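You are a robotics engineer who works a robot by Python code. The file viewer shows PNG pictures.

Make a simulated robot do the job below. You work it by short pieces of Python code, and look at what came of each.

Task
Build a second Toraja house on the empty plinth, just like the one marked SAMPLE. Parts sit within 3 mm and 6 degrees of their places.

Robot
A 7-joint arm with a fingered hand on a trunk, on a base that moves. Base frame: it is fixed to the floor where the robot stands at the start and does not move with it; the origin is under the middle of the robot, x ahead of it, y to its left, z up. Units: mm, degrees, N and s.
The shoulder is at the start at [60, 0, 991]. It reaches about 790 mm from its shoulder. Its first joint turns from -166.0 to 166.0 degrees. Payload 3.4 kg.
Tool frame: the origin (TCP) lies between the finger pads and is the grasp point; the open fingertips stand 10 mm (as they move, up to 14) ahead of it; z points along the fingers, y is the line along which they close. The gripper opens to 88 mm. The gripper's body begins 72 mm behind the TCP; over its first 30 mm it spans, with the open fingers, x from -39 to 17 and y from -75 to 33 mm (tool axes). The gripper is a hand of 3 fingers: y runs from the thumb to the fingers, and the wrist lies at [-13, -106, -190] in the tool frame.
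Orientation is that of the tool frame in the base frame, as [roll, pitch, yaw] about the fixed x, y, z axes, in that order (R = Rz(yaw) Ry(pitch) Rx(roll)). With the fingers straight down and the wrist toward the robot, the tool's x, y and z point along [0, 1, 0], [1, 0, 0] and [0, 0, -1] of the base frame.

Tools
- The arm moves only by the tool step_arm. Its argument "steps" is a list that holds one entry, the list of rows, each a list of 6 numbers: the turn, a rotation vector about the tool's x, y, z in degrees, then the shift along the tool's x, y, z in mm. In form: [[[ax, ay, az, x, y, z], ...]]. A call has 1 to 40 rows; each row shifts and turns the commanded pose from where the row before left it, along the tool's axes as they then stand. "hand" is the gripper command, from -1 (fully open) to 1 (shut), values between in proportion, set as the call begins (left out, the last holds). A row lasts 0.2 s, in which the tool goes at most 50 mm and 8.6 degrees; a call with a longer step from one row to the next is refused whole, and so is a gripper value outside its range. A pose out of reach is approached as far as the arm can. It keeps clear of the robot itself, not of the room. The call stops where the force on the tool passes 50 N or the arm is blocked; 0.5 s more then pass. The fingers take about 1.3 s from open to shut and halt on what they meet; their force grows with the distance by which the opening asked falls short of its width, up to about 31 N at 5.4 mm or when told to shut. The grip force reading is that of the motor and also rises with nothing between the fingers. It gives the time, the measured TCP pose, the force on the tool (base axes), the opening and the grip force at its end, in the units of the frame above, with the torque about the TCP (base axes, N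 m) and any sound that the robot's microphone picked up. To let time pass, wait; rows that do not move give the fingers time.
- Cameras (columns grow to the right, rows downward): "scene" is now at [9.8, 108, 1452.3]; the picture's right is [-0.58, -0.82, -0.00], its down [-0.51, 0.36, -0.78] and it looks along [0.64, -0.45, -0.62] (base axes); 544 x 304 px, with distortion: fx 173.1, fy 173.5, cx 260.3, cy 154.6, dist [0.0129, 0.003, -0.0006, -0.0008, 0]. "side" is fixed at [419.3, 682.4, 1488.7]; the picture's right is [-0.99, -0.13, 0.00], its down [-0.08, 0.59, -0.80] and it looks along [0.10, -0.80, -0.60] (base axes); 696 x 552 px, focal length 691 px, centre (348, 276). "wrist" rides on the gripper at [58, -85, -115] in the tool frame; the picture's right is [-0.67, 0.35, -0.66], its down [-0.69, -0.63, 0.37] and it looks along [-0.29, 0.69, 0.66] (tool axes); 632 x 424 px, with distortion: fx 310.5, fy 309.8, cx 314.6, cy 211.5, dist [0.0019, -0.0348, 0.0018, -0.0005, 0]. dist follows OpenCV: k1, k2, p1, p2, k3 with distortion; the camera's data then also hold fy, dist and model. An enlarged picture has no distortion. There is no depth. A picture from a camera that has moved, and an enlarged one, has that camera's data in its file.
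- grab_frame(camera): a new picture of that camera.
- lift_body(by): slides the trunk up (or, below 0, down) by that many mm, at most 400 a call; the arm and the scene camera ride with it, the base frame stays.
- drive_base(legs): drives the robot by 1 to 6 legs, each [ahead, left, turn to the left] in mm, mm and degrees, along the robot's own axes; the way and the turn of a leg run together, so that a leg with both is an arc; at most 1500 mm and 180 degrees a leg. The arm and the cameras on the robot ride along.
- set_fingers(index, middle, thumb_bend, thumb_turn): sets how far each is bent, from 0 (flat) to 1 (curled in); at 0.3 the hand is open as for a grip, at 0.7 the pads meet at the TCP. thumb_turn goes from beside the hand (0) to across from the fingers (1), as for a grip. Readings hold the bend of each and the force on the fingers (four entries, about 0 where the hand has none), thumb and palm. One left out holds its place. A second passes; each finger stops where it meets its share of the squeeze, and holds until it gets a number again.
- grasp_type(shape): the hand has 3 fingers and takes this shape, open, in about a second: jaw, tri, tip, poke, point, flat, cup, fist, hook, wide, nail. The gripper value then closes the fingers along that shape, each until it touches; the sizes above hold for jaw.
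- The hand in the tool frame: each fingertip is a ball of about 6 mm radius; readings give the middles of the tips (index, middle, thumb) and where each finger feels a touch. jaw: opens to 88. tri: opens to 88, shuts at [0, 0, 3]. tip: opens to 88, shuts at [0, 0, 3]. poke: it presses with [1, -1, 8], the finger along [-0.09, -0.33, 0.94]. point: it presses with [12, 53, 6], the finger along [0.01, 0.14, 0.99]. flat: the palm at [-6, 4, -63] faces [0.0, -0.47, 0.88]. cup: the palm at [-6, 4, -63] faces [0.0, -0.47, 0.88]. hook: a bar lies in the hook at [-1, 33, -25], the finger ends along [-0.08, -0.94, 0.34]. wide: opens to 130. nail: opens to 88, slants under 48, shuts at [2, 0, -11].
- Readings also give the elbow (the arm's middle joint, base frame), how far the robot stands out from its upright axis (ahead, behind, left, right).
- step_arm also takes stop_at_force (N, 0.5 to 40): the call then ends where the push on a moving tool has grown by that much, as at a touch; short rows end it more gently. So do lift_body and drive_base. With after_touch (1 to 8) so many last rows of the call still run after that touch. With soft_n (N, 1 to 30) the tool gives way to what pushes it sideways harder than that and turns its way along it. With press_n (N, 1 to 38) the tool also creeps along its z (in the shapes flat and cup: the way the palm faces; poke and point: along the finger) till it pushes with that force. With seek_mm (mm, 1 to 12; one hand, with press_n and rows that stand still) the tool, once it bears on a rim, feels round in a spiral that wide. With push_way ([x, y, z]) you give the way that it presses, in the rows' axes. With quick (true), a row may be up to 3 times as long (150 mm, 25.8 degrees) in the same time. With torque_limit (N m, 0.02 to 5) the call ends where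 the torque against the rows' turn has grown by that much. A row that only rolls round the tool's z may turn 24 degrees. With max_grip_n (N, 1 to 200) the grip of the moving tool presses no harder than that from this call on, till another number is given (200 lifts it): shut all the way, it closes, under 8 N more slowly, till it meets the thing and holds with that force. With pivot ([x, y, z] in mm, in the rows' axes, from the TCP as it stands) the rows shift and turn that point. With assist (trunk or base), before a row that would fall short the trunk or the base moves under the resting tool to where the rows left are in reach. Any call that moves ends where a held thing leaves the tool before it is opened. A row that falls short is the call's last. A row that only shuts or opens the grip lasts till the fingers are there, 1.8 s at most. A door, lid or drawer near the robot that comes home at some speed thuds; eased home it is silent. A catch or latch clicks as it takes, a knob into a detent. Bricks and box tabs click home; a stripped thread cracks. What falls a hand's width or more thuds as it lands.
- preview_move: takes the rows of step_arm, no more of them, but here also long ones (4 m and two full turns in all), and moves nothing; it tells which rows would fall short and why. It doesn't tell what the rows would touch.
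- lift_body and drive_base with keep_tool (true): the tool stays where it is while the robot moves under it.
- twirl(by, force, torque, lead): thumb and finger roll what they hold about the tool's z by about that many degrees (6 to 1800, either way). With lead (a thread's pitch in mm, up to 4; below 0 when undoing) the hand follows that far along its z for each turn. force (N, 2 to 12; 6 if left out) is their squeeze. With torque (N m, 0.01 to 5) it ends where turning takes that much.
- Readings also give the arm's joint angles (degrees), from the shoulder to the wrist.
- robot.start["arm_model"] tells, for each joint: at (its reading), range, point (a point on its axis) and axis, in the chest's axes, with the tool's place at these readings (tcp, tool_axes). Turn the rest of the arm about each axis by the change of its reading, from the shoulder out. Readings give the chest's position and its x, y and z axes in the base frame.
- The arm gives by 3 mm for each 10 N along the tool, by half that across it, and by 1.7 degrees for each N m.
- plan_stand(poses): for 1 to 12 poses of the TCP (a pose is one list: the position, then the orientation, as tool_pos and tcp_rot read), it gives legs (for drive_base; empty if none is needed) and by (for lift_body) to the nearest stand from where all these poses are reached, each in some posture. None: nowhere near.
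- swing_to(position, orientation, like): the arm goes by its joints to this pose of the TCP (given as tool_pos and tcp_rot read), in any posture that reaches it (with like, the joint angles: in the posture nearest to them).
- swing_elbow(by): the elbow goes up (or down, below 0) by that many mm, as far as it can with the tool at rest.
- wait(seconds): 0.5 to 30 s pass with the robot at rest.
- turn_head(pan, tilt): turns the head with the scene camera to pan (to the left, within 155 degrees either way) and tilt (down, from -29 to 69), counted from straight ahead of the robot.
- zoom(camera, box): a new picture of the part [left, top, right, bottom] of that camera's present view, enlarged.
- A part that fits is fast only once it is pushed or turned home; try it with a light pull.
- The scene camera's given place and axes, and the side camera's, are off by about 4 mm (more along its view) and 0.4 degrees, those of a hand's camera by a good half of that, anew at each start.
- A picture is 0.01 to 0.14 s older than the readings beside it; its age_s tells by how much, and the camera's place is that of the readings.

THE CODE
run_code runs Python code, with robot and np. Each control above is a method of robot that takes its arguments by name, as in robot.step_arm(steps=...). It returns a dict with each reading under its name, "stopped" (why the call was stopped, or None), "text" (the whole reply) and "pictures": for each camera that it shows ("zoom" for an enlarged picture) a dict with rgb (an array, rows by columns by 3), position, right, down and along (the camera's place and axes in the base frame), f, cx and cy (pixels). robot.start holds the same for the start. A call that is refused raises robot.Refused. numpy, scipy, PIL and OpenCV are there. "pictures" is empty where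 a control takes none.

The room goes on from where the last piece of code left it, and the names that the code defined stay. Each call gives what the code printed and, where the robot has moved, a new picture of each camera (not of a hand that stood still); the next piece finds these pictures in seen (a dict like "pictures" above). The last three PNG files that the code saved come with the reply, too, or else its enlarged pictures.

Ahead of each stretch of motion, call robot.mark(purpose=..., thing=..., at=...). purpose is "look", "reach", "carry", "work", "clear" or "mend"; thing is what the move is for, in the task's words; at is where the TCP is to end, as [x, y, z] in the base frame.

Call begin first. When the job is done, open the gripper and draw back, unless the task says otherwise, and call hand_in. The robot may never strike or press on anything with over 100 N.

Request:
begin()

```text
The code runs in /workdir/runs/start0.
t: 0.0
tool_pos: [264.6, -283.9, 1082.6]
tcp_rot: [-180.0, 0.1, 90.0]
force: [-0.7, 0.3, 1.1]
ft_torque: [0.01, 0.02, 0.02]
finger_gap: 87.4
finger_force: 0.1
shape: jaw
bend: [0.3, 0.3, 0.3, 0.97]
finger forces: [0.0, 0.1, 0.1, 0.0, 0.0, 0.0]
fingertips: [[5.3, 49.3, 2.1], [-8.6, 50.1, 3.3], [-0.2, -49.9, 0.7]]
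joint angles: [55.0, -7.9, -14.7, 100.3, 33.6, 75.6, -75.0]
elbow: [51.1, -4.2, 1252.8]
trunk travel left (down, up): [-464.0, 126.0]
robot x, y, heading: [2.8, -0.3, 0.1]
stands out: [328.0, 245.0, 239.0, 338.0]
chest position: [-0.3, 1.2, 990.7]
chest axes: [[1.0, 0.0, 0.0008], [0.0, 1.0, -0.0002], [-0.0008, 0.0002, 1.0]]
head pan, tilt: [-35.3, 38.6]
at 0 s; pictures: scene, wrist, side
```

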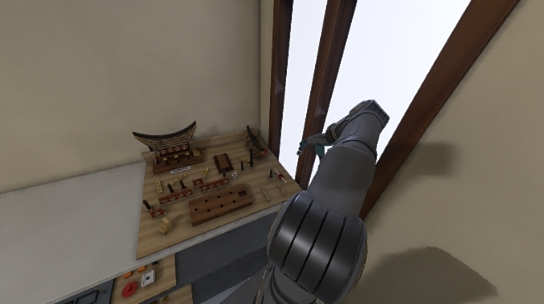

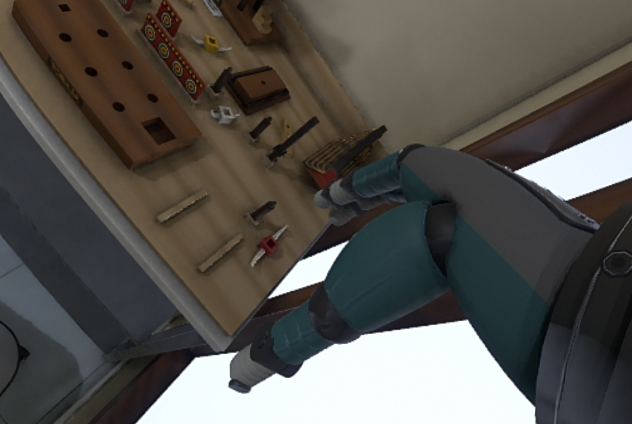

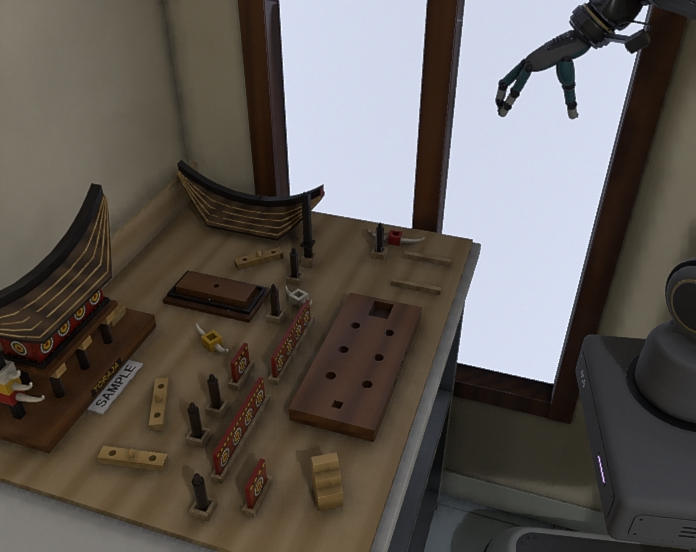

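```python
import json
print({k:(v if k!='pictures' else None) for k,v in robot.start.items()})
for k,v in robot.start['pictures'].items():
    print(k,{a:b for a,b in v.items() if a!='rgb'})
from PIL import Image
def Z(cam,box,name):
    r=robot.zoom(camera=cam,box=box)
    p=r['pictures']['zoom']
    Image.fromarray(p['rgb']).save(name+'.png')
    print(name,p['rgb'].shape,{a:b for a,b in p.items() if a!='rgb'})
    return p
z1=Z('side',[0,170,200,460],'z1')
z2=Z('scene',[125,110,215,180],'z2')
z3=Z('scene',[125,110,305,260],'z3')
```

```text
{'stopped': None, 'text': 't: 0.0\ntool_pos: [264.6, -283.9, 1082.6]\ntcp_rot: [-180.0, 0.1, 90.0]\nforce: [-0.7, 0.3, 1.1]\nft_torque: [0.01, 0.02, 0.02]\nfinger_gap: 87.4\nfinger_force: 0.1\nshape: jaw\nbend: [0.3, 0.3, 0.3, 0.97]\nfinger forces: [0.0, 0.1, 0.1, 0.0, 0.0, 0.0]\nfingertips: [[5.3, 49.3, 2.1], [-8.6, 50.1, 3.3], [-0.2, -49.9, 0.7]]\njoint angles: [55.0, -7.9, -14.7, 100.3, 33.6, 75.6, -75.0]\nelbow: [51.1, -4.2, 1252.8]\ntrunk travel left (down, up): [-464.0, 126.0]\nrobot x, y, heading: [2.8, -0.3, 0.1]\nstands out: [328.0, 245.0, 239.0, 338.0]\nchest position: [-0.3, 1.2, 990.7]\nchest axes: [[1.0, 0.0, 0.0008], [0.0, 1.0, -0.0002], [-0.0008, 0.0002, 1.0]]\nhead pan, tilt: [-35.3, 38.6]', 't': 0.0, 'tool_pos': [264.6, -283.9, 1082.6], 'tcp_rot': [-180.0, 0.1, 90.0], 'force': [-0.7, 0.3, 1.1], 'ft_torque': [0.01, 0.02, 0.02], 'finger_gap': 87.4, 'finger_force': 0.1, 'shape': 'jaw', 'bend': [0.3, 0.3, 0.3, 0.97], 'finger forces': [0.0, 0.1, 0.1, 0.0, 0.0, 0.0], 'fingertips': [[5.3, 49.3, 2.1], [-8.6, 50.1, 3.3], [-0.2, -49.9, 0.7]], 'joint angles': [55.0, -7.9, -14.7, 100.3, 33.6, 75.6, -75.0], 'elbow': [51.1, -4.2, 1252.8], 'trunk travel left (down, up)': [-464.0, 126.0], 'robot x, y, heading': [2.8, -0.3, 0.1],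 'stands out': [328.0, 245.0, 239.0, 338.0], 'chest position': [-0.3, 1.2, 990.7], 'chest axes': [[1.0, 0.0, 0.0008], [0.0, 1.0, -0.0002], [-0.0008, 0.0002, 1.0]], 'head pan, tilt': [-35.3, 38.6], 'pictures': None, 'arm_model': {'at': [54.99, -7.88, -14.71, 100.33, 33.58, 75.61, -74.96], 'range': [[-164.0, 164.0], [-84.0, 118.0], [-147.0, 147.0], [2.0, 147.0], [-164.0, 164.0], [-115.0, 115.0], [-172.0, 172.0]], 'point': [[60.6, -0.1, -153.2], [60.8, -0.2, 0.3], [54.7, 8.6, 77.7], [52.2, -2.8, 262.8], [86.5, -97.8, 292.2], [160.4, -295.3, 282.2], [202.5, -295.3, 226.2]], 'axis': [[-0.0008, 0.0002, -1.0], [0.8191, 0.5737, -0.0005], [-0.0779, 0.1122, 0.9906], [0.9366, 0.3488, 0.0342], [0.3502, -0.9355, -0.0476], [0.7717, 0.2593, 0.5807], [0.6012, 0.0001, -0.7991]], 'slides': [False, False, False, False, False, False, False], 'tcp': [266.2, -282.6, 92.3], 'tool_axes': [[0.0, 1.0, 0.0002], [1.0, 0.0, -0.0007], [-0.0007, 0.0002, -1.0]]}}
scene {'position': array([   9.8,  108. , 1452.3]), 'right': array([-5.777e-01, -8.162e-01, -3.000e-04]), 'down': array([-0.5084,  0.3601, -0.7822]), 'along': array([ 0.6386, -0.4517, -0.623 ]), 'f': 173.1, 'cx': 260.3, 'cy': 154.6, 'fy': 173.5, 'dist': array([ 0.0129,  0.003 , -0.0006, -0.0008,  0.    ]), 'model': 'radial', 'age_s': 0.051}
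wrist {'position': array([ 179.7, -223.1, 1197.1]), 'right': array([ 0.3473, -0.67  ,  0.6561]), 'down': array([-0.6298, -0.6851, -0.3661]), 'along': array([ 0.6948, -0.2861, -0.6599]), 'f': 310.5, 'cx': 314.6, 'cy': 211.5, 'fy': 309.8, 'dist': array([ 0.0019, -0.0348,  0.0018, -0.0005,  0.    ]), 'model': 'radial', 'age_s': 0.03}
side {'position': array([ 419.3,  682.4, 1488.7]), 'right': array([-0.9921, -0.1256,  0.    ]), 'down': array([-0.0751,  0.5934, -0.8014]), 'along': array([ 0.1007, -0.7951, -0.5981]), 'f': 691.4, 'cx': 348.0, 'cy': 276.0, 'age_s': 0.024}
z1 (552, 696, 3) {'position': array([ 419.3,  682.4, 1488.7]), 'right': array([-0.9921, -0.1256,  0.    ]), 'down': array([-0.0751,  0.5934, -0.8014]), 'along': array([ 0.1007, -0.7951, -0.5981]), 'f': 1316.0, 'cx': 662.4, 'cy': 201.8, 'age_s': 0.024}
z2 (307, 544, 3) {'position': array([   9.8,  108. , 1452.3]), 'right': array([-5.777e-01, -8.162e-01, -3.000e-04]), 'down': array([-0.5084,  0.3601, -0.7822]), 'along': array([ 0.6386, -0.4517, -0.623 ]), 'f': 763.2, 'cx': 666.5, 'cy': 195.5, 'age_s': 0.051}
z3 (307, 544, 3) {'position': array([   9.8,  108. , 1452.3]), 'right': array([-5.777e-01, -8.162e-01, -3.000e-04]), 'down': array([-0.5084,  0.3601, -0.7822]), 'along': array([ 0.6386, -0.4517, -0.623 ]), 'f': 356.8, 'cx': 363.7, 'cy': 91.3, 'age_s': 0.051}
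at 0 s; pictures: z1.png, z2.png, z3.png
```

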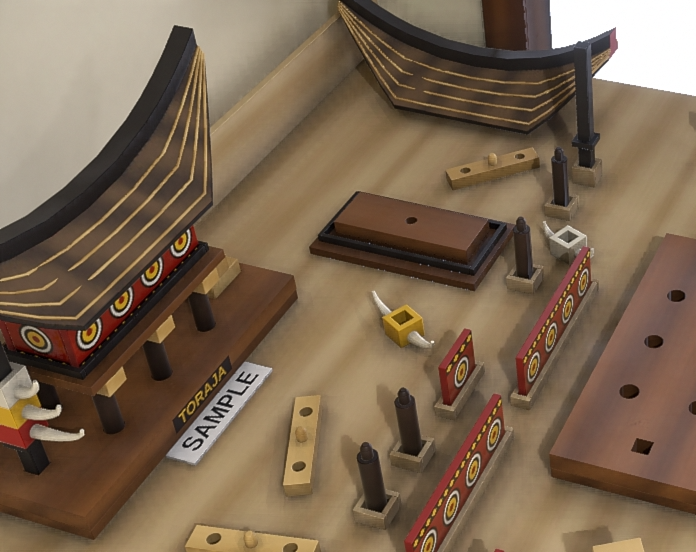

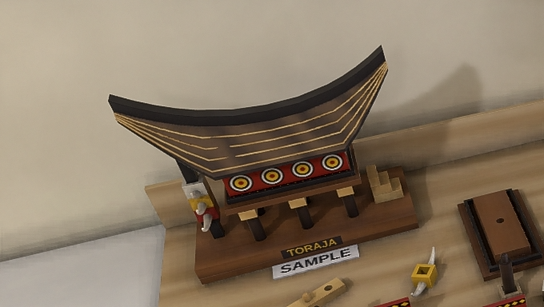

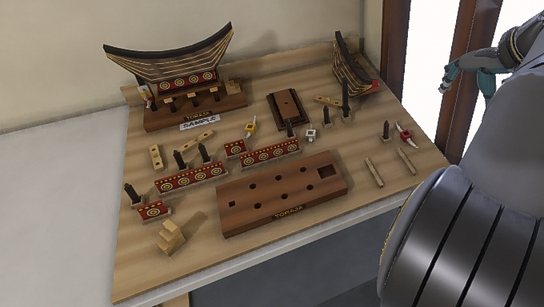

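```python
z1=Z('side',[0,320,130,450],'z1')
z2=Z('side',[60,270,180,370],'z2')
z3=Z('scene',[135,135,205,180],'z3')
```

```text
z1 (552, 696, 3) {'position': array([ 419.3,  682.4, 1488.7]), 'right': array([-0.9921, -0.1256,  0.    ]), 'down': array([-0.0751,  0.5934, -0.8014]), 'along': array([ 0.1007, -0.7951, -0.5981]), 'f': 2935.6, 'cx': 1477.7, 'cy': -186.8, 'age_s': 0.024}
z2 (552, 696, 3) {'position': array([ 419.3,  682.4, 1488.7]), 'right': array([-0.9921, -0.1256,  0.    ]), 'down': array([-0.0751,  0.5934, -0.8014]), 'along': array([ 0.1007, -0.7951, -0.5981]), 'f': 3816.3, 'cx': 1606.6, 'cy': 33.1, 'age_s': 0.024}
z3 (307, 544, 3) {'position': array([   9.8,  108. , 1452.3]), 'right': array([-5.777e-01, -8.162e-01, -3.000e-04]), 'down': array([-0.5084,  0.3601, -0.7822]), 'along': array([ 0.6386, -0.4517, -0.623 ]), 'f': 1187.8, 'cx': 887.1, 'cy': 133.4, 'age_s': 0.051}
at 0 s; pictures: z1.png, z2.png, z3.png
```

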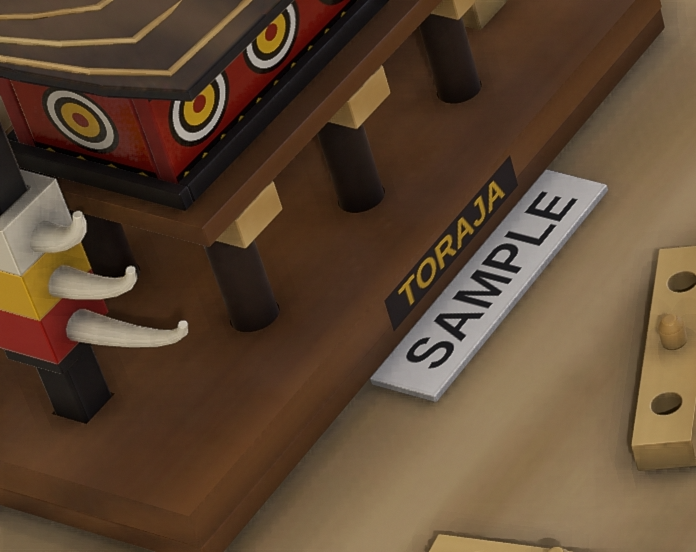

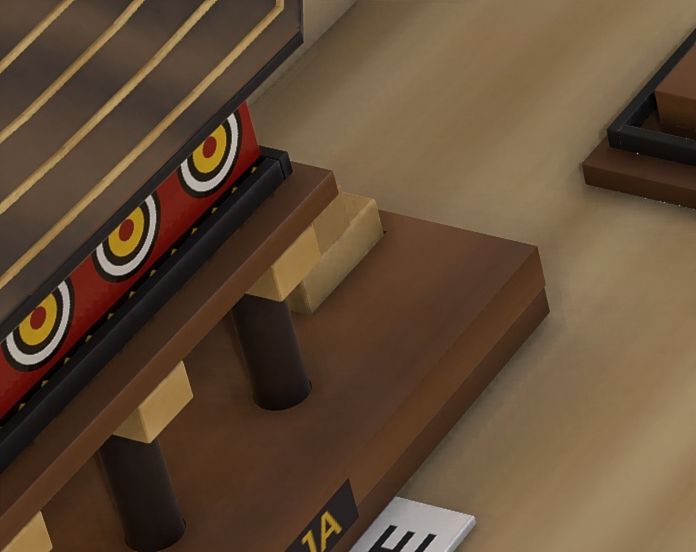

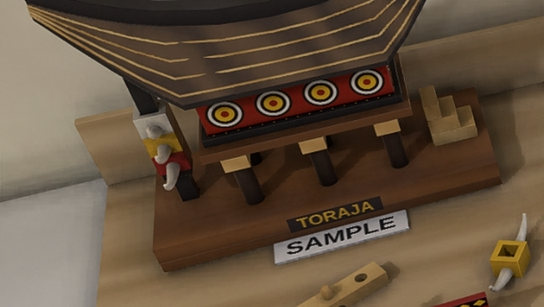

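```python
z1=Z('side',[160,150,340,290],'z1')
z2=Z('side',[150,240,330,380],'z2')
z3=Z('side',[340,205,460,305],'z3')
```

```text
z1 (552, 696, 3) {'position': array([ 419.3,  682.4, 1488.7]), 'right': array([-0.9921, -0.1256,  0.    ]), 'down': array([-0.0751,  0.5934, -0.8014]), 'along': array([ 0.1007, -0.7951, -0.5981]), 'f': 2673.3, 'cx': 726.9, 'cy': 492.5, 'age_s': 0.024}
z2 (552, 696, 3) {'position': array([ 419.3,  682.4, 1488.7]), 'right': array([-0.9921, -0.1256,  0.    ]), 'down': array([-0.0751,  0.5934, -0.8014]), 'along': array([ 0.1007, -0.7951, -0.5981]), 'f': 2673.3, 'cx': 765.6, 'cy': 144.5, 'age_s': 0.024}
z3 (552, 696, 3) {'position': array([ 419.3,  682.4, 1488.7]), 'right': array([-0.9921, -0.1256,  0.    ]), 'down': array([-0.0751,  0.5934, -0.8014]), 'along': array([ 0.1007, -0.7951, -0.5981]), 'f': 3816.3, 'cx': 61.0, 'cy': 391.9, 'age_s': 0.024}
at 0 s; pictures: z1.png, z2.png, z3.png
```

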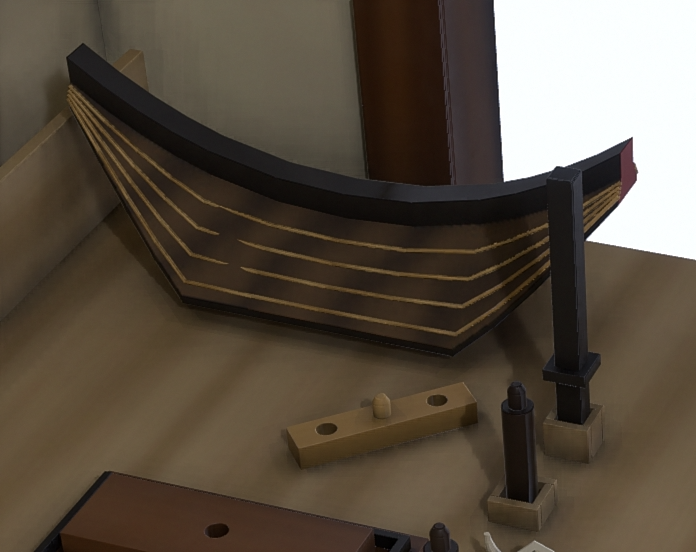

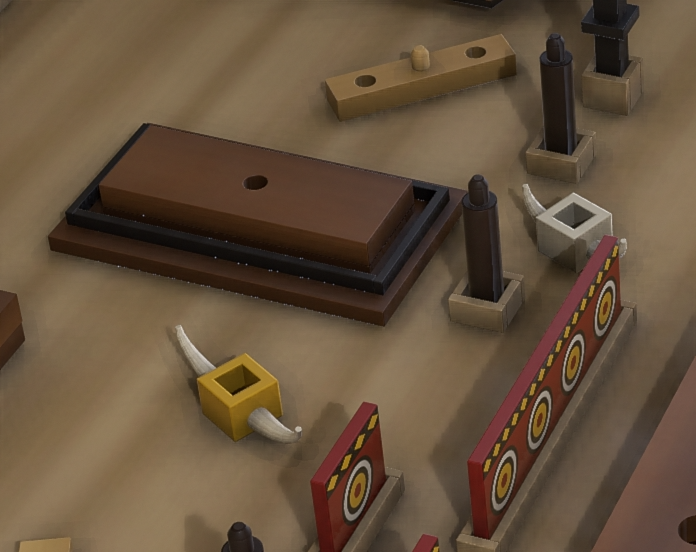

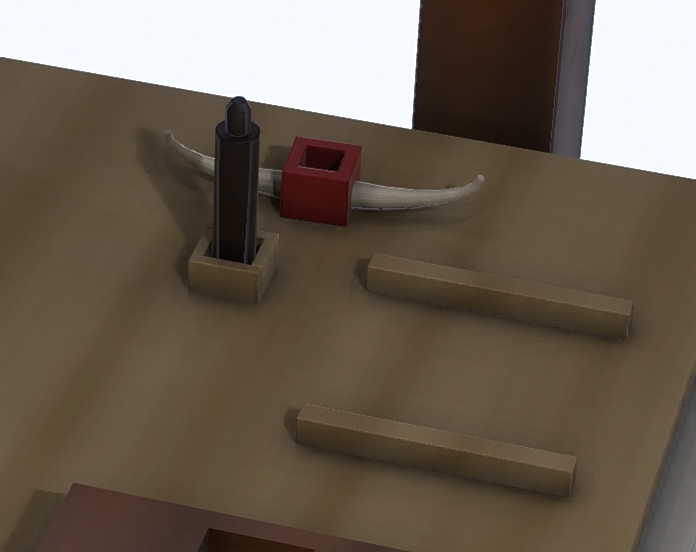

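```python
z1=Z('side',[90,360,290,530],'z1')
z2=Z('side',[230,420,370,530],'z2')
z3=Z('side',[270,280,450,445],'z3')
```

```text
z1 (552, 696, 3) {'position': array([ 419.3,  682.4, 1488.7]), 'right': array([-0.9921, -0.1256,  0.    ]), 'down': array([-0.0751,  0.5934, -0.8014]), 'along': array([ 0.1007, -0.7951, -0.5981]), 'f': 2244.9, 'cx': 861.0, 'cy': -272.8, 'age_s': 0.024}
z2 (552, 696, 3) {'position': array([ 419.3,  682.4, 1488.7]), 'right': array([-0.9921, -0.1256,  0.    ]), 'down': array([-0.0751,  0.5934, -0.8014]), 'along': array([ 0.1007, -0.7951, -0.5981]), 'f': 3437.1, 'cx': 586.6, 'cy': -713.3, 'age_s': 0.024}
z3 (552, 696, 3) {'position': array([ 419.3,  682.4, 1488.7]), 'right': array([-0.9921, -0.1256,  0.    ]), 'down': array([-0.0751,  0.5934, -0.8014]), 'along': array([ 0.1007, -0.7951, -0.5981]), 'f': 2312.9, 'cx': 307.9, 'cy': -13.4, 'age_s': 0.024}
at 0 s; pictures: z1.png, z2.png, z3.png
```

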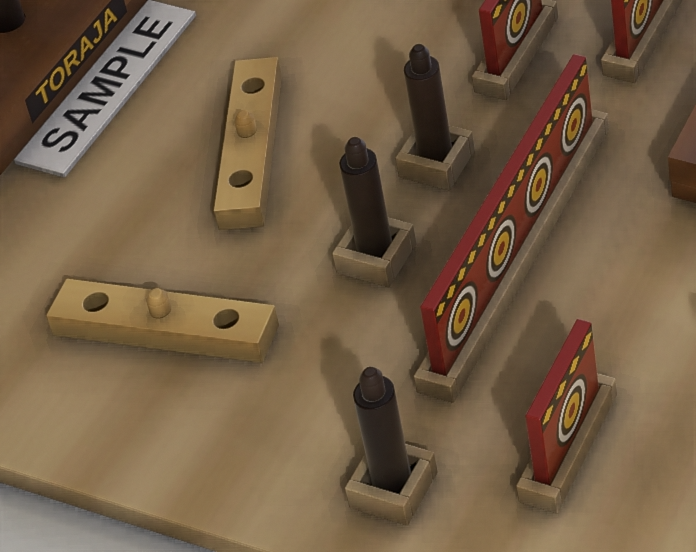

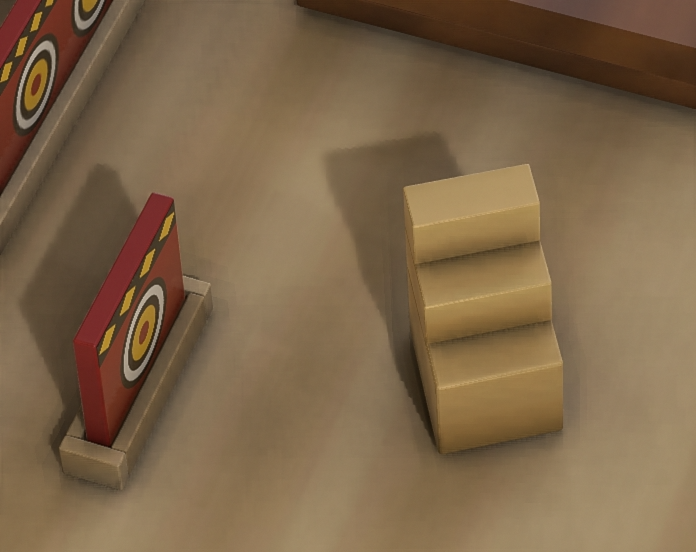

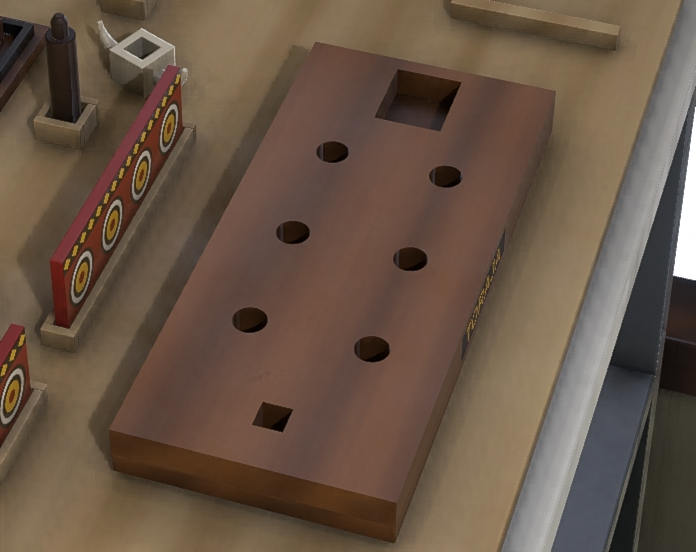

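```python
import cv2, pickle
from scipy.spatial.transform import Rotation as Rot
from scipy.optimize import least_squares
np.set_printoptions(precision=2,suppress=True,linewidth=150)
def zoomq(cam,box):
    return robot.zoom(camera=cam,box=[float(b) for b in box])['pictures']['zoom']
def mosaic(cam,box,S=6):
    # undistorted S-times picture of box; returns camera dict
    base=robot.grab_frame(camera=cam)['pictures'][cam]
    H,W=base['rgb'].shape[:2]
    f=base['f']*S
    x0,y0,x1,y1=box
    ow,oh=int((x1-x0)*S),int((y1-y0)*S)
    cx=(base['cx']-x0)*S; cy=(base['cy']-y0)*S
    out=np.zeros((oh,ow,3),np.float32); wt=np.zeros((oh,ow),np.float32)
    tw,th=W/S,H/S
    nx=max(1,int(np.ceil((x1-x0-tw)/(tw*0.85)))+1); ny=max(1,int(np.ceil((y1-y0-th)/(th*0.85)))+1)
    for a in np.linspace(x0,max(x0,x1-tw),nx):
        for b in np.linspace(y0,max(y0,y1-th),ny):
            a2=min(a,W-tw); b2=min(b,H-th)
            p=zoomq(cam,[a2,b2,a2+tw,b2+th])
            s=f/p['f']
            M=np.array([[s,0,cx-s*p['cx']],[0,s,cy-s*p['cy']]])
            h,w=p['rgb'].shape[:2]
            wx=np.minimum(np.arange(w)+1,w-np.arange(w)); wy=np.minimum(np.arange(h)+1,h-np.arange(h))
            ww=(np.minimum(wx[None,:],wy[:,None]).astype(np.float32))**2
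            im=cv2.warpAffine(p['rgb'].astype(np.float32),M,(ow,oh),flags=cv2.INTER_LINEAR,borderMode=cv2.BORDER_REPLICATE)
            ww=cv2.warpAffine(ww,M,(ow,oh))
            out+=im*ww[...,None]; wt+=ww
    out=(out/np.maximum(wt,1e-6)[...,None]).clip(0,255).astype(np.uint8)
    return dict(rgb=out,position=np.array(p['position']),right=np.array(p['right']),down=np.array(p['down']),along=np.array(p['along']),f=f,cx=cx,cy=cy)
import time
t0=time.time()
M_side=mosaic('side',[0,140,490,552])
print(time.time()-t0)
M_scene=mosaic('scene',[120,110,310,270])
M_wr=mosaic('wrist',[0,0,420,360])
print(time.time()-t0)
pickle.dump((M_side,M_scene,M_wr),open('m0.pkl','wb'))
for n,m in (('a',M_side),('b',M_scene),('c',M_wr)):
    print(m['rgb'].shape,m['f'],m['cx'],m['cy'])
    Image.fromarray(m['rgb']).save('m0_%s.png'%n)
```

```text
47.12142491340637
91.76504778862
(2472, 2940, 3) 4148.4 2088.0 816.0
(960, 1140, 3) 1038.6 841.8000000000001 267.59999999999997
(2160, 2520, 3) 1863.0 1887.6000000000001 1269.0
at 0 s; pictures: m0_b.png
```

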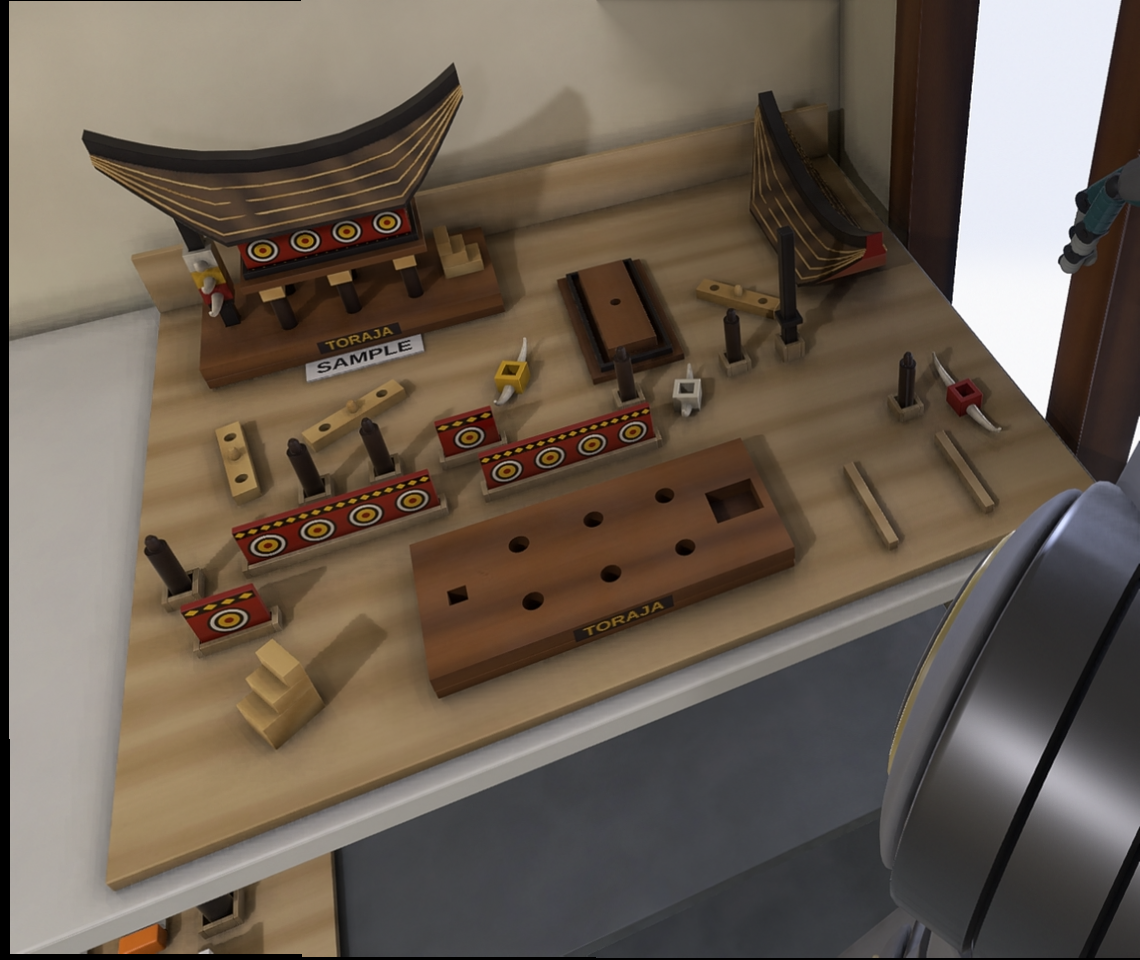

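View /workdir/runs/start0/m0_c.png

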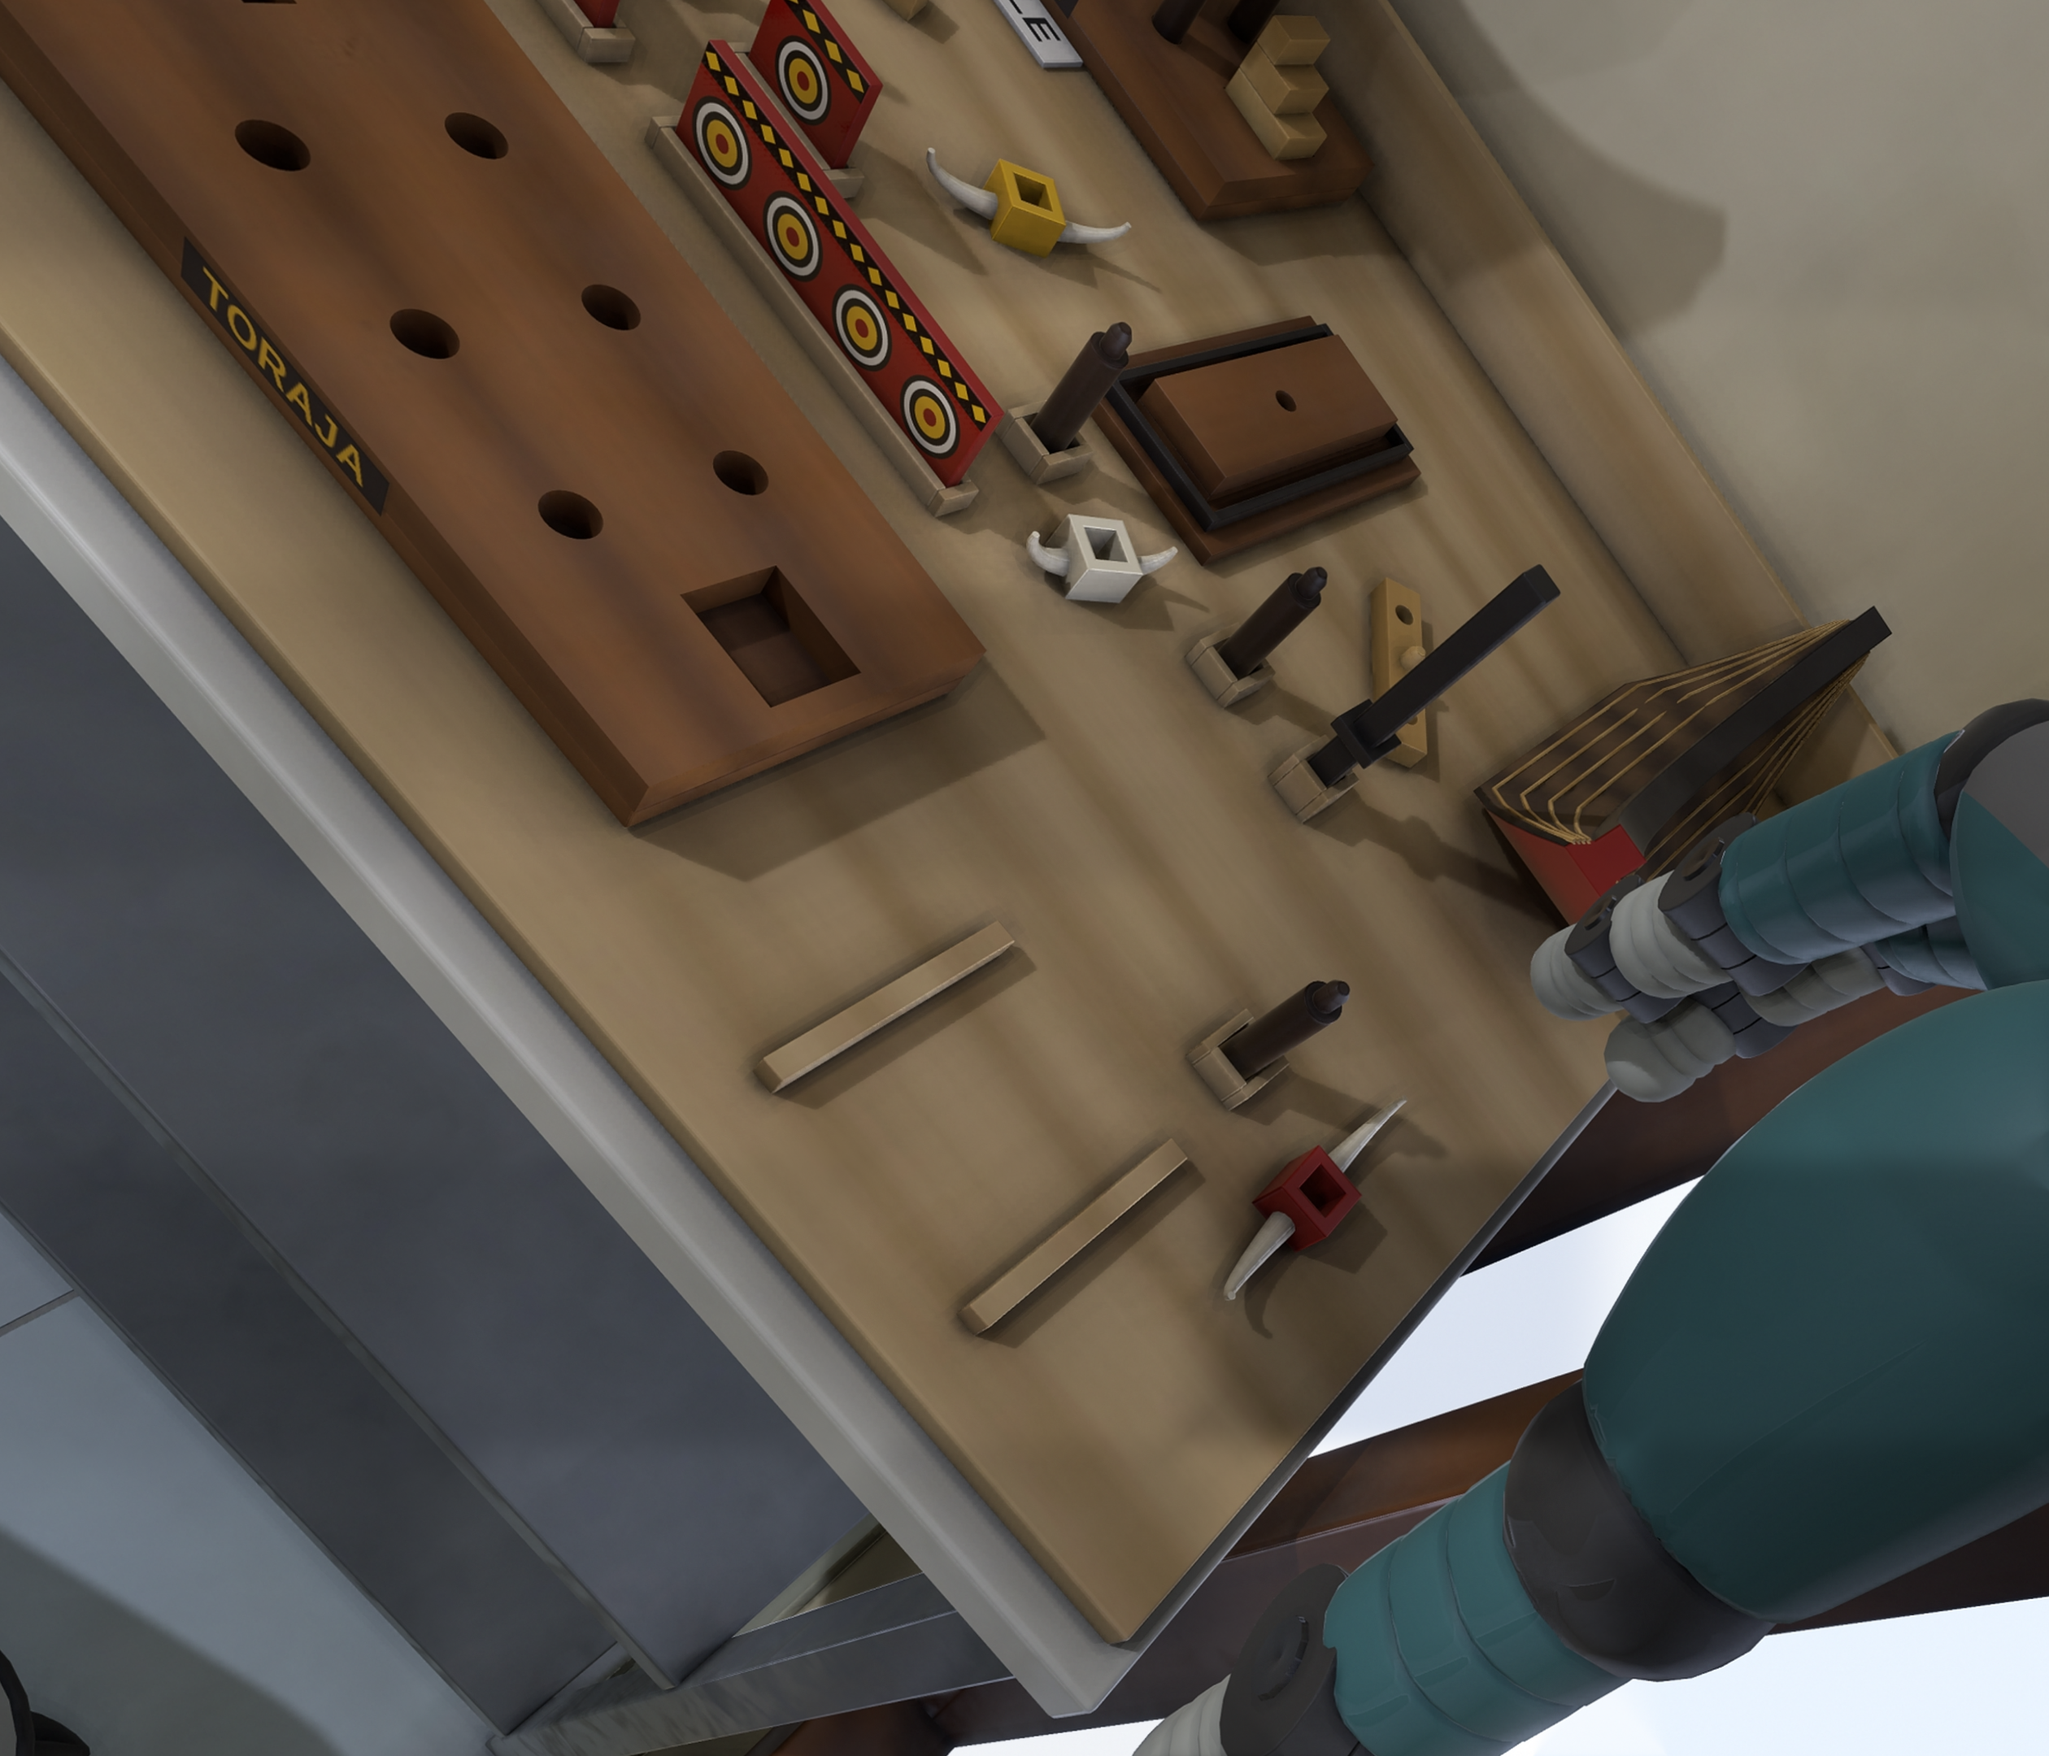

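View /workdir/runs/start0/m0_a.png

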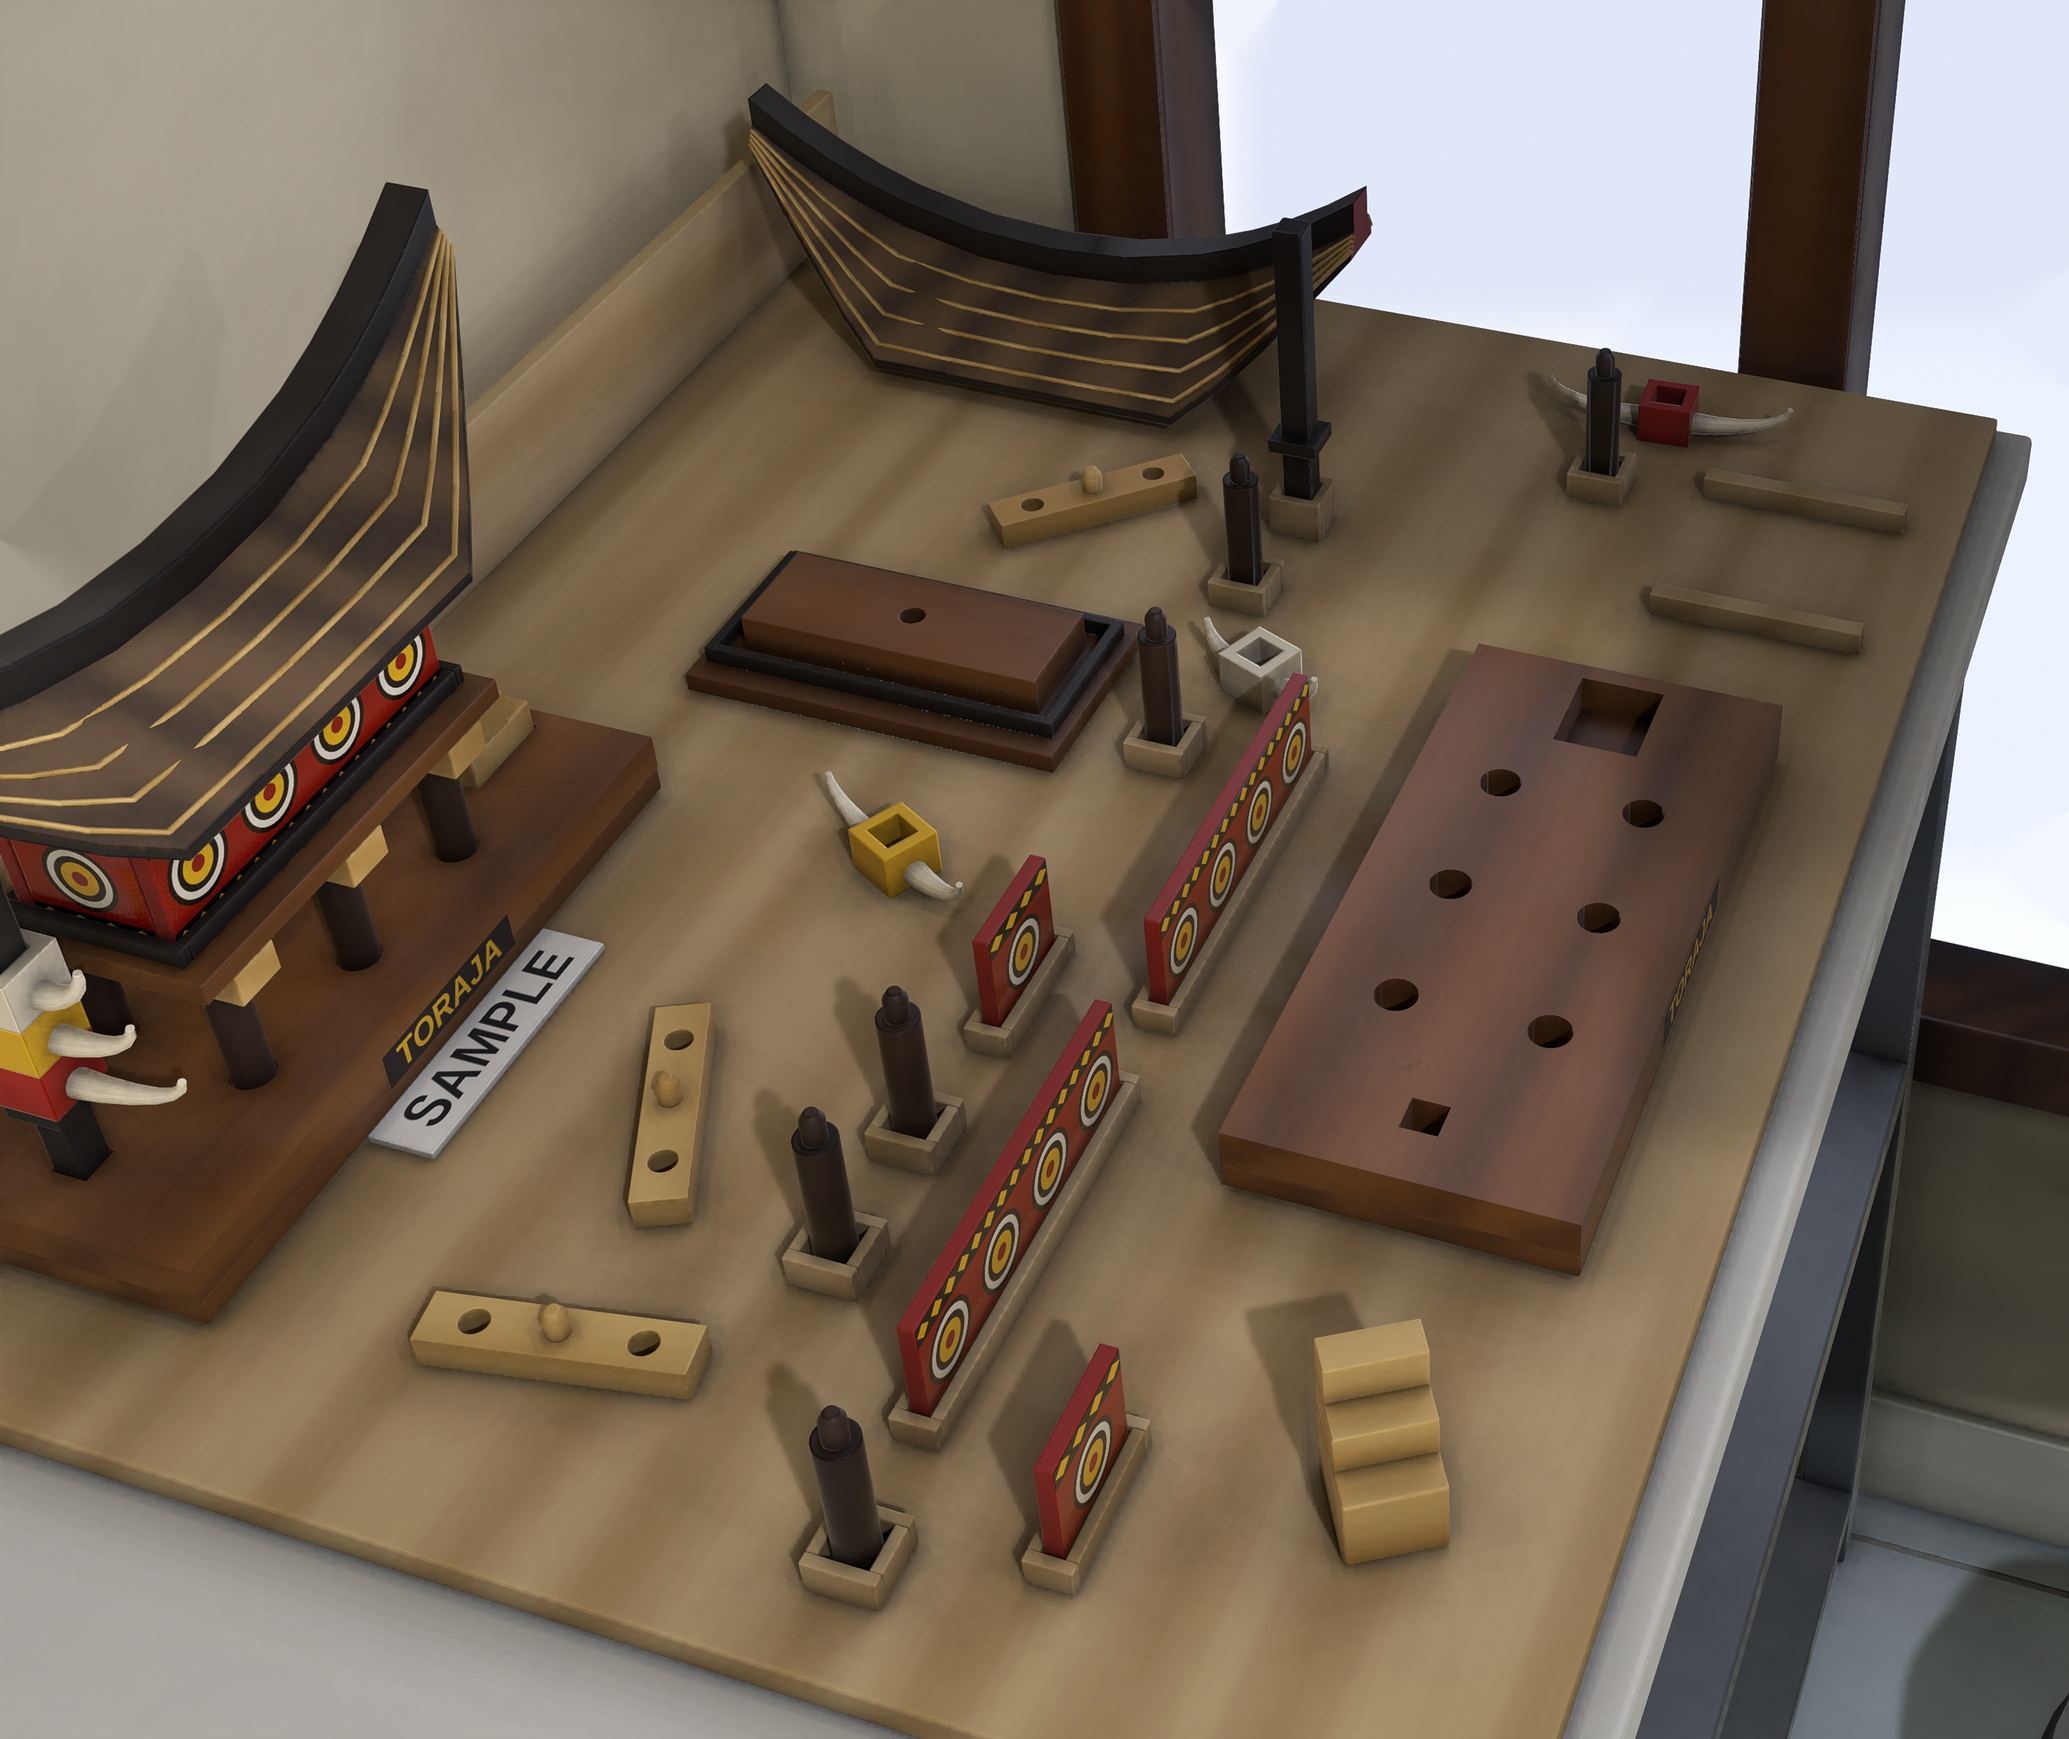

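```python
import os
print(os.cpu_count())
```

```text
2
at 0 s; pictures: none, as the robot has not moved
```

```python
open('lib.py','w').write('''
import numpy as np, cv2
from scipy.spatial.transform import Rotation as Rot
from scipy.optimize import least_squares
from PIL import Image
def camR(c): 
    R=np.array([c['right'],c['down'],c['along']],float)
    u,s,vt=np.linalg.svd(R); return u@vt
def adj(c,d):
    # d: 3 shift (cam axes, mm) + 3 rot (cam axes, deg)
    R=camR(c); c2=dict(c)
    c2['position']=np.array(c['position'],float)+R.T@np.array(d[:3])
    R2=Rot.from_rotvec(np.radians(d[3:6])).as_matrix().T@R
    c2['right'],c2['down'],c2['along']=R2
    return c2
def proj(c,P):
    P=np.asarray(P,float); q=(P-c['position'])@np.array([c['right'],c['down'],c['along']]).T
    x=q[...,0]/q[...,2]; y=q[...,1]/q[...,2]
    if 'dist' in c:
        k1,k2,p1,p2,k3=c['dist']; r2=x*x+y*y; s=1+k1*r2+k2*r2*r2+k3*r2**3
        x,y=x*s+2*p1*x*y+p2*(r2+2*x*x), y*s+p1*(r2+2*y*y)+2*p2*x*y
    return np.stack([c['cx']+c['f']*x,c['cy']+c.get('fy',c['f'])*y],-1)
def ray(c,uv):
    x=(uv[0]-c['cx'])/c['f']; y=(uv[1]-c['cy'])/c.get('fy',c['f'])
    if 'dist' in c:
        x,y=cv2.undistortPoints(np.array([[[x,y]]],float),np.eye(3),np.array(c['dist']))[0,0]
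    d=x*np.array(c['right'])+y*np.array(c['down'])+np.array(c['along']); return d/np.linalg.norm(d)
def atz(c,uv,z):
    d=ray(c,uv); return c['position']+d*(z-c['position'][2])/d[2]
def tri(obs):
    A=np.zeros((3,3));b=np.zeros(3)
    for c,uv in obs:
        d=ray(c,uv); M=np.eye(3)-np.outer(d,d); A+=M; b+=M@c['position']
    P=np.linalg.solve(A,b)
    e=[np.linalg.norm(np.cross(P-c['position'],ray(c,uv))) for c,uv in obs]
    return P,np.array(e)
''')
exec(open('lib.py').read())
sS,sW=2940/2098,2520/2072
F={ # side, scene, wrist
'pl_XLys':((1499,654),(741,439),(996,659)),
'pl_xsys':((1807,717),None,(655,796)),
'pl_XLYL':((1237,1151),(411,546),None),
'h_X_ys':((1521,793),(664,495),(748,478)),
'h_x_ys':((1666,825),(685,547),(577,520)),
'h_X_m':((1471,896),(593,519),(618,311)),
'h_x_m':((1621,931),(611,573),(429,337)),
'h_X_YL':((1416,1008),(519,544),(481,137)),
'h_x_YL':((1572,1046),(533,601),(275,146)),
'sq':((1445,1133),(457,595),None),
'pk1':((1604,688),(750,479),(870,680)),
'pk2':((1686,704),(763,509),(780,714)),
'pk3':((1661,767),(716,523),(689,602)),
'pk4':((1575,749),(705,491),(785,572)),
'floorhole':((925,624),(615,301.5),(1300,405)),
'b3hole':((1046,511),(713,289),(1419,622)),
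'b1h1':((480,1340),(230,437),None),
'b1h2':((653,1362),(241,478),None),
'b2h1':((688,1054),(389,390),None),
'b2h2':((671,1177),(315,430),None),
'yellow':((906,843),(511,371),(1043,195)),
'white':((1279,659),(687,388),(1116,549)),
'red':((1693,401),(964,391),(1336,1205)),
'tabcorner':((2024,426),None,(1140,1658)),
'label':((612,957),(425,349),(1094,66)),
'rooftip':((777,85),(772,91),(1913,637)),
'stip':((434,193),(454,63),None),
'rail1':((1680,593),(857,461),(1008,931)),
'rail2':((1735,477),(947,429),(1185,1151)),
}
cams=[M_side,M_scene,M_wr]; sc=[sS,1,sW]
OB={k:[(i,np.array(v[i])*sc[i]) for i in range(3) if v[i] is not None] for k,v in F.items()}
keys=list(OB)
P0=np.array([tri([(cams[i],uv) for i,uv in OB[k]])[0] for k in keys])
sig=np.array([[3,3,5,.3,.3,.3],[3,3,5,.3,.3,.3],[1.5,1.5,2.5,.2,.2,.2]])
def res(x):
    d=x[:18].reshape(3,6); P=x[18:].reshape(-1,3); cs=[adj(c,dd) for c,dd in zip(cams,d)]
    r=[(d/sig).ravel()]
    for k,p in zip(keys,P):
        for i,uv in OB[k]: r.append((proj(cs[i],p)-uv)/(1.0*sc[i]))
    zs=np.array([P[keys.index(k)][2] for k in keys[:14]]); r.append((zs-zs.mean())/0.1)
    return np.concatenate(r)
s=least_squares(res,np.r_[np.zeros(18),P0.ravel()],loss='soft_l1')
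d0=s.x[:18].reshape(3,6);print(d0)
cs=[adj(c,dd) for c,dd in zip(cams,d0)]
for k,p in zip(keys,s.x[18:].reshape(-1,3)): print(k,p,[np.round(proj(cs[i],p)-uv,1) for i,uv in OB[k]])
```

```text
[[ 0.49  1.6  -2.01  0.09  0.12  0.07]
 [ 2.6   0.98  4.57  0.11  0.35 -0.15]
 [ 0.42 -0.56 -0.41 -0.02  0.07 -0.04]]
pl_XLys [ 519.99 -163.04  821.14] [array([ 1.4, -1.7]), array([-0.4, -1.1]), array([ 0., -1.])]
pl_xsys [ 406.99 -140.46  821.15] [array([ 0.4, -1.9]), array([-0.1, -0.5])]
pl_XLYL [569.02  87.6  821.16] [array([ 0.3, -0.6]), array([-2.5, -0.2])]
h_X_ys [503.16 -85.55 821.18] [array([0.5, 1.2]), array([0.6, 0.4]), array([ 0.8, -0.4])]
h_x_ys [452.49 -75.47 821.18] [array([-0.1,  0.2]), array([0.2, 0.1]), array([-0.,  0.])]
h_X_m [513.78 -32.06 821.19] [array([-0.2,  0.4]), array([0.7, 0. ]), array([-0., -0.])]
h_x_m [463.09 -21.72 821.18] [array([-0.1, -0.2]), array([-0.2,  0.3]), array([-0. ,  0.1])]
h_X_YL [524.31  21.71 821.19] [array([0.1, 0.7]), array([0.1, 0.1]), array([0.2, 0.2])]
h_x_YL [473.72  32.   821.19] [array([-0.3,  0.1]), array([-0.2, -0.1]), array([-0.2,  0.3])]
sq [508.1   72.95 821.18] [array([-0.2,  0.1]), array([0.4, 0.3])]
pk1 [ 480.28 -147.38  821.17] [array([ 0.1, -0.5]), array([-0.1, -1. ]), array([-0.3, -0.1])]
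pk2 [ 450.53 -141.36  821.19] [array([-0.9,  0.7]), array([ 0.7, -2.2]), array([-0.6,  0.5])]
pk3 [ 457.27 -105.77  821.19] [array([-3.1, -0.3]), array([2.1, 0. ]), array([-0.9,  0.3])]
pk4 [ 487.38 -111.69  821.2 ] [array([-0.6,  0.2]), array([-0. ,  2.1]), array([0. , 0.4])]
floorhole [ 734.41 -156.1   819.28] [array([0.1, 0.3]), array([0.4, 0.2]), array([ 0.4, -0.3])]
b3hole [ 712.4  -248.67  807.02] [array([0.4, 2.1]), array([ 1.4, -1.1]), array([ 0.7, -0.6])]
b1h1 [774.12 172.82 806.75] [array([0.1, 0.1]), array([ 0. , -0.2])]
b1h2 [721.91 174.57 807.22] [array([0., 0.]), array([ 0. , -0.1])]
b2h1 [756.08  50.86 801.27] [array([-0.3, -0.5]), array([-0. ,  3.2])]
b2h2 [737.29 112.93 814.24] [array([0.3, 0.4]), array([ 0. , -3.4])]
yellow [709.85 -43.41 812.76] [array([0.6, 1. ]), array([-0.1, -0.7]), array([ 0.7, -0.2])]
white [ 601.14 -157.49  814.42] [array([0.8, 0.8]), array([-0.6, -0.1]), array([ 0.9, -0.1])]
red [ 461.95 -351.84  813.25] [array([-0.1,  0.3]), array([ 1.4, -0.5]), array([-0.2, -0.2])]
tabcorner [ 323.2  -379.89  794.06] [array([-1.2, -0.8]), array([-0.6,  0.3])]
label [798.75   6.63 797.19] [array([-0.8, -1.6]), array([0. , 0.1]), array([-42.8,   0.5])]
rooftip [ 862.44 -413.13  902.9 ] [array([-0. , -0.7]), array([-0.9, -0.5]), array([-0.8,  0.5])]
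stip [ 851.18  -91.77 1028.94] [array([-0.2, -0.5]), array([-0.1,  6.5])]
rail1 [ 457.47 -222.86  809.6 ] [array([1.5, 0.5]), array([-10.8,   2.3]), array([ 2. , -0.2])]
rail2 [ 441.46 -303.64  809.79] [array([ 0.2, -0.3]), array([-10. ,   2.9]), array([0.4, 0.2])]
at 0 s; pictures: none, as the robot has not moved
```

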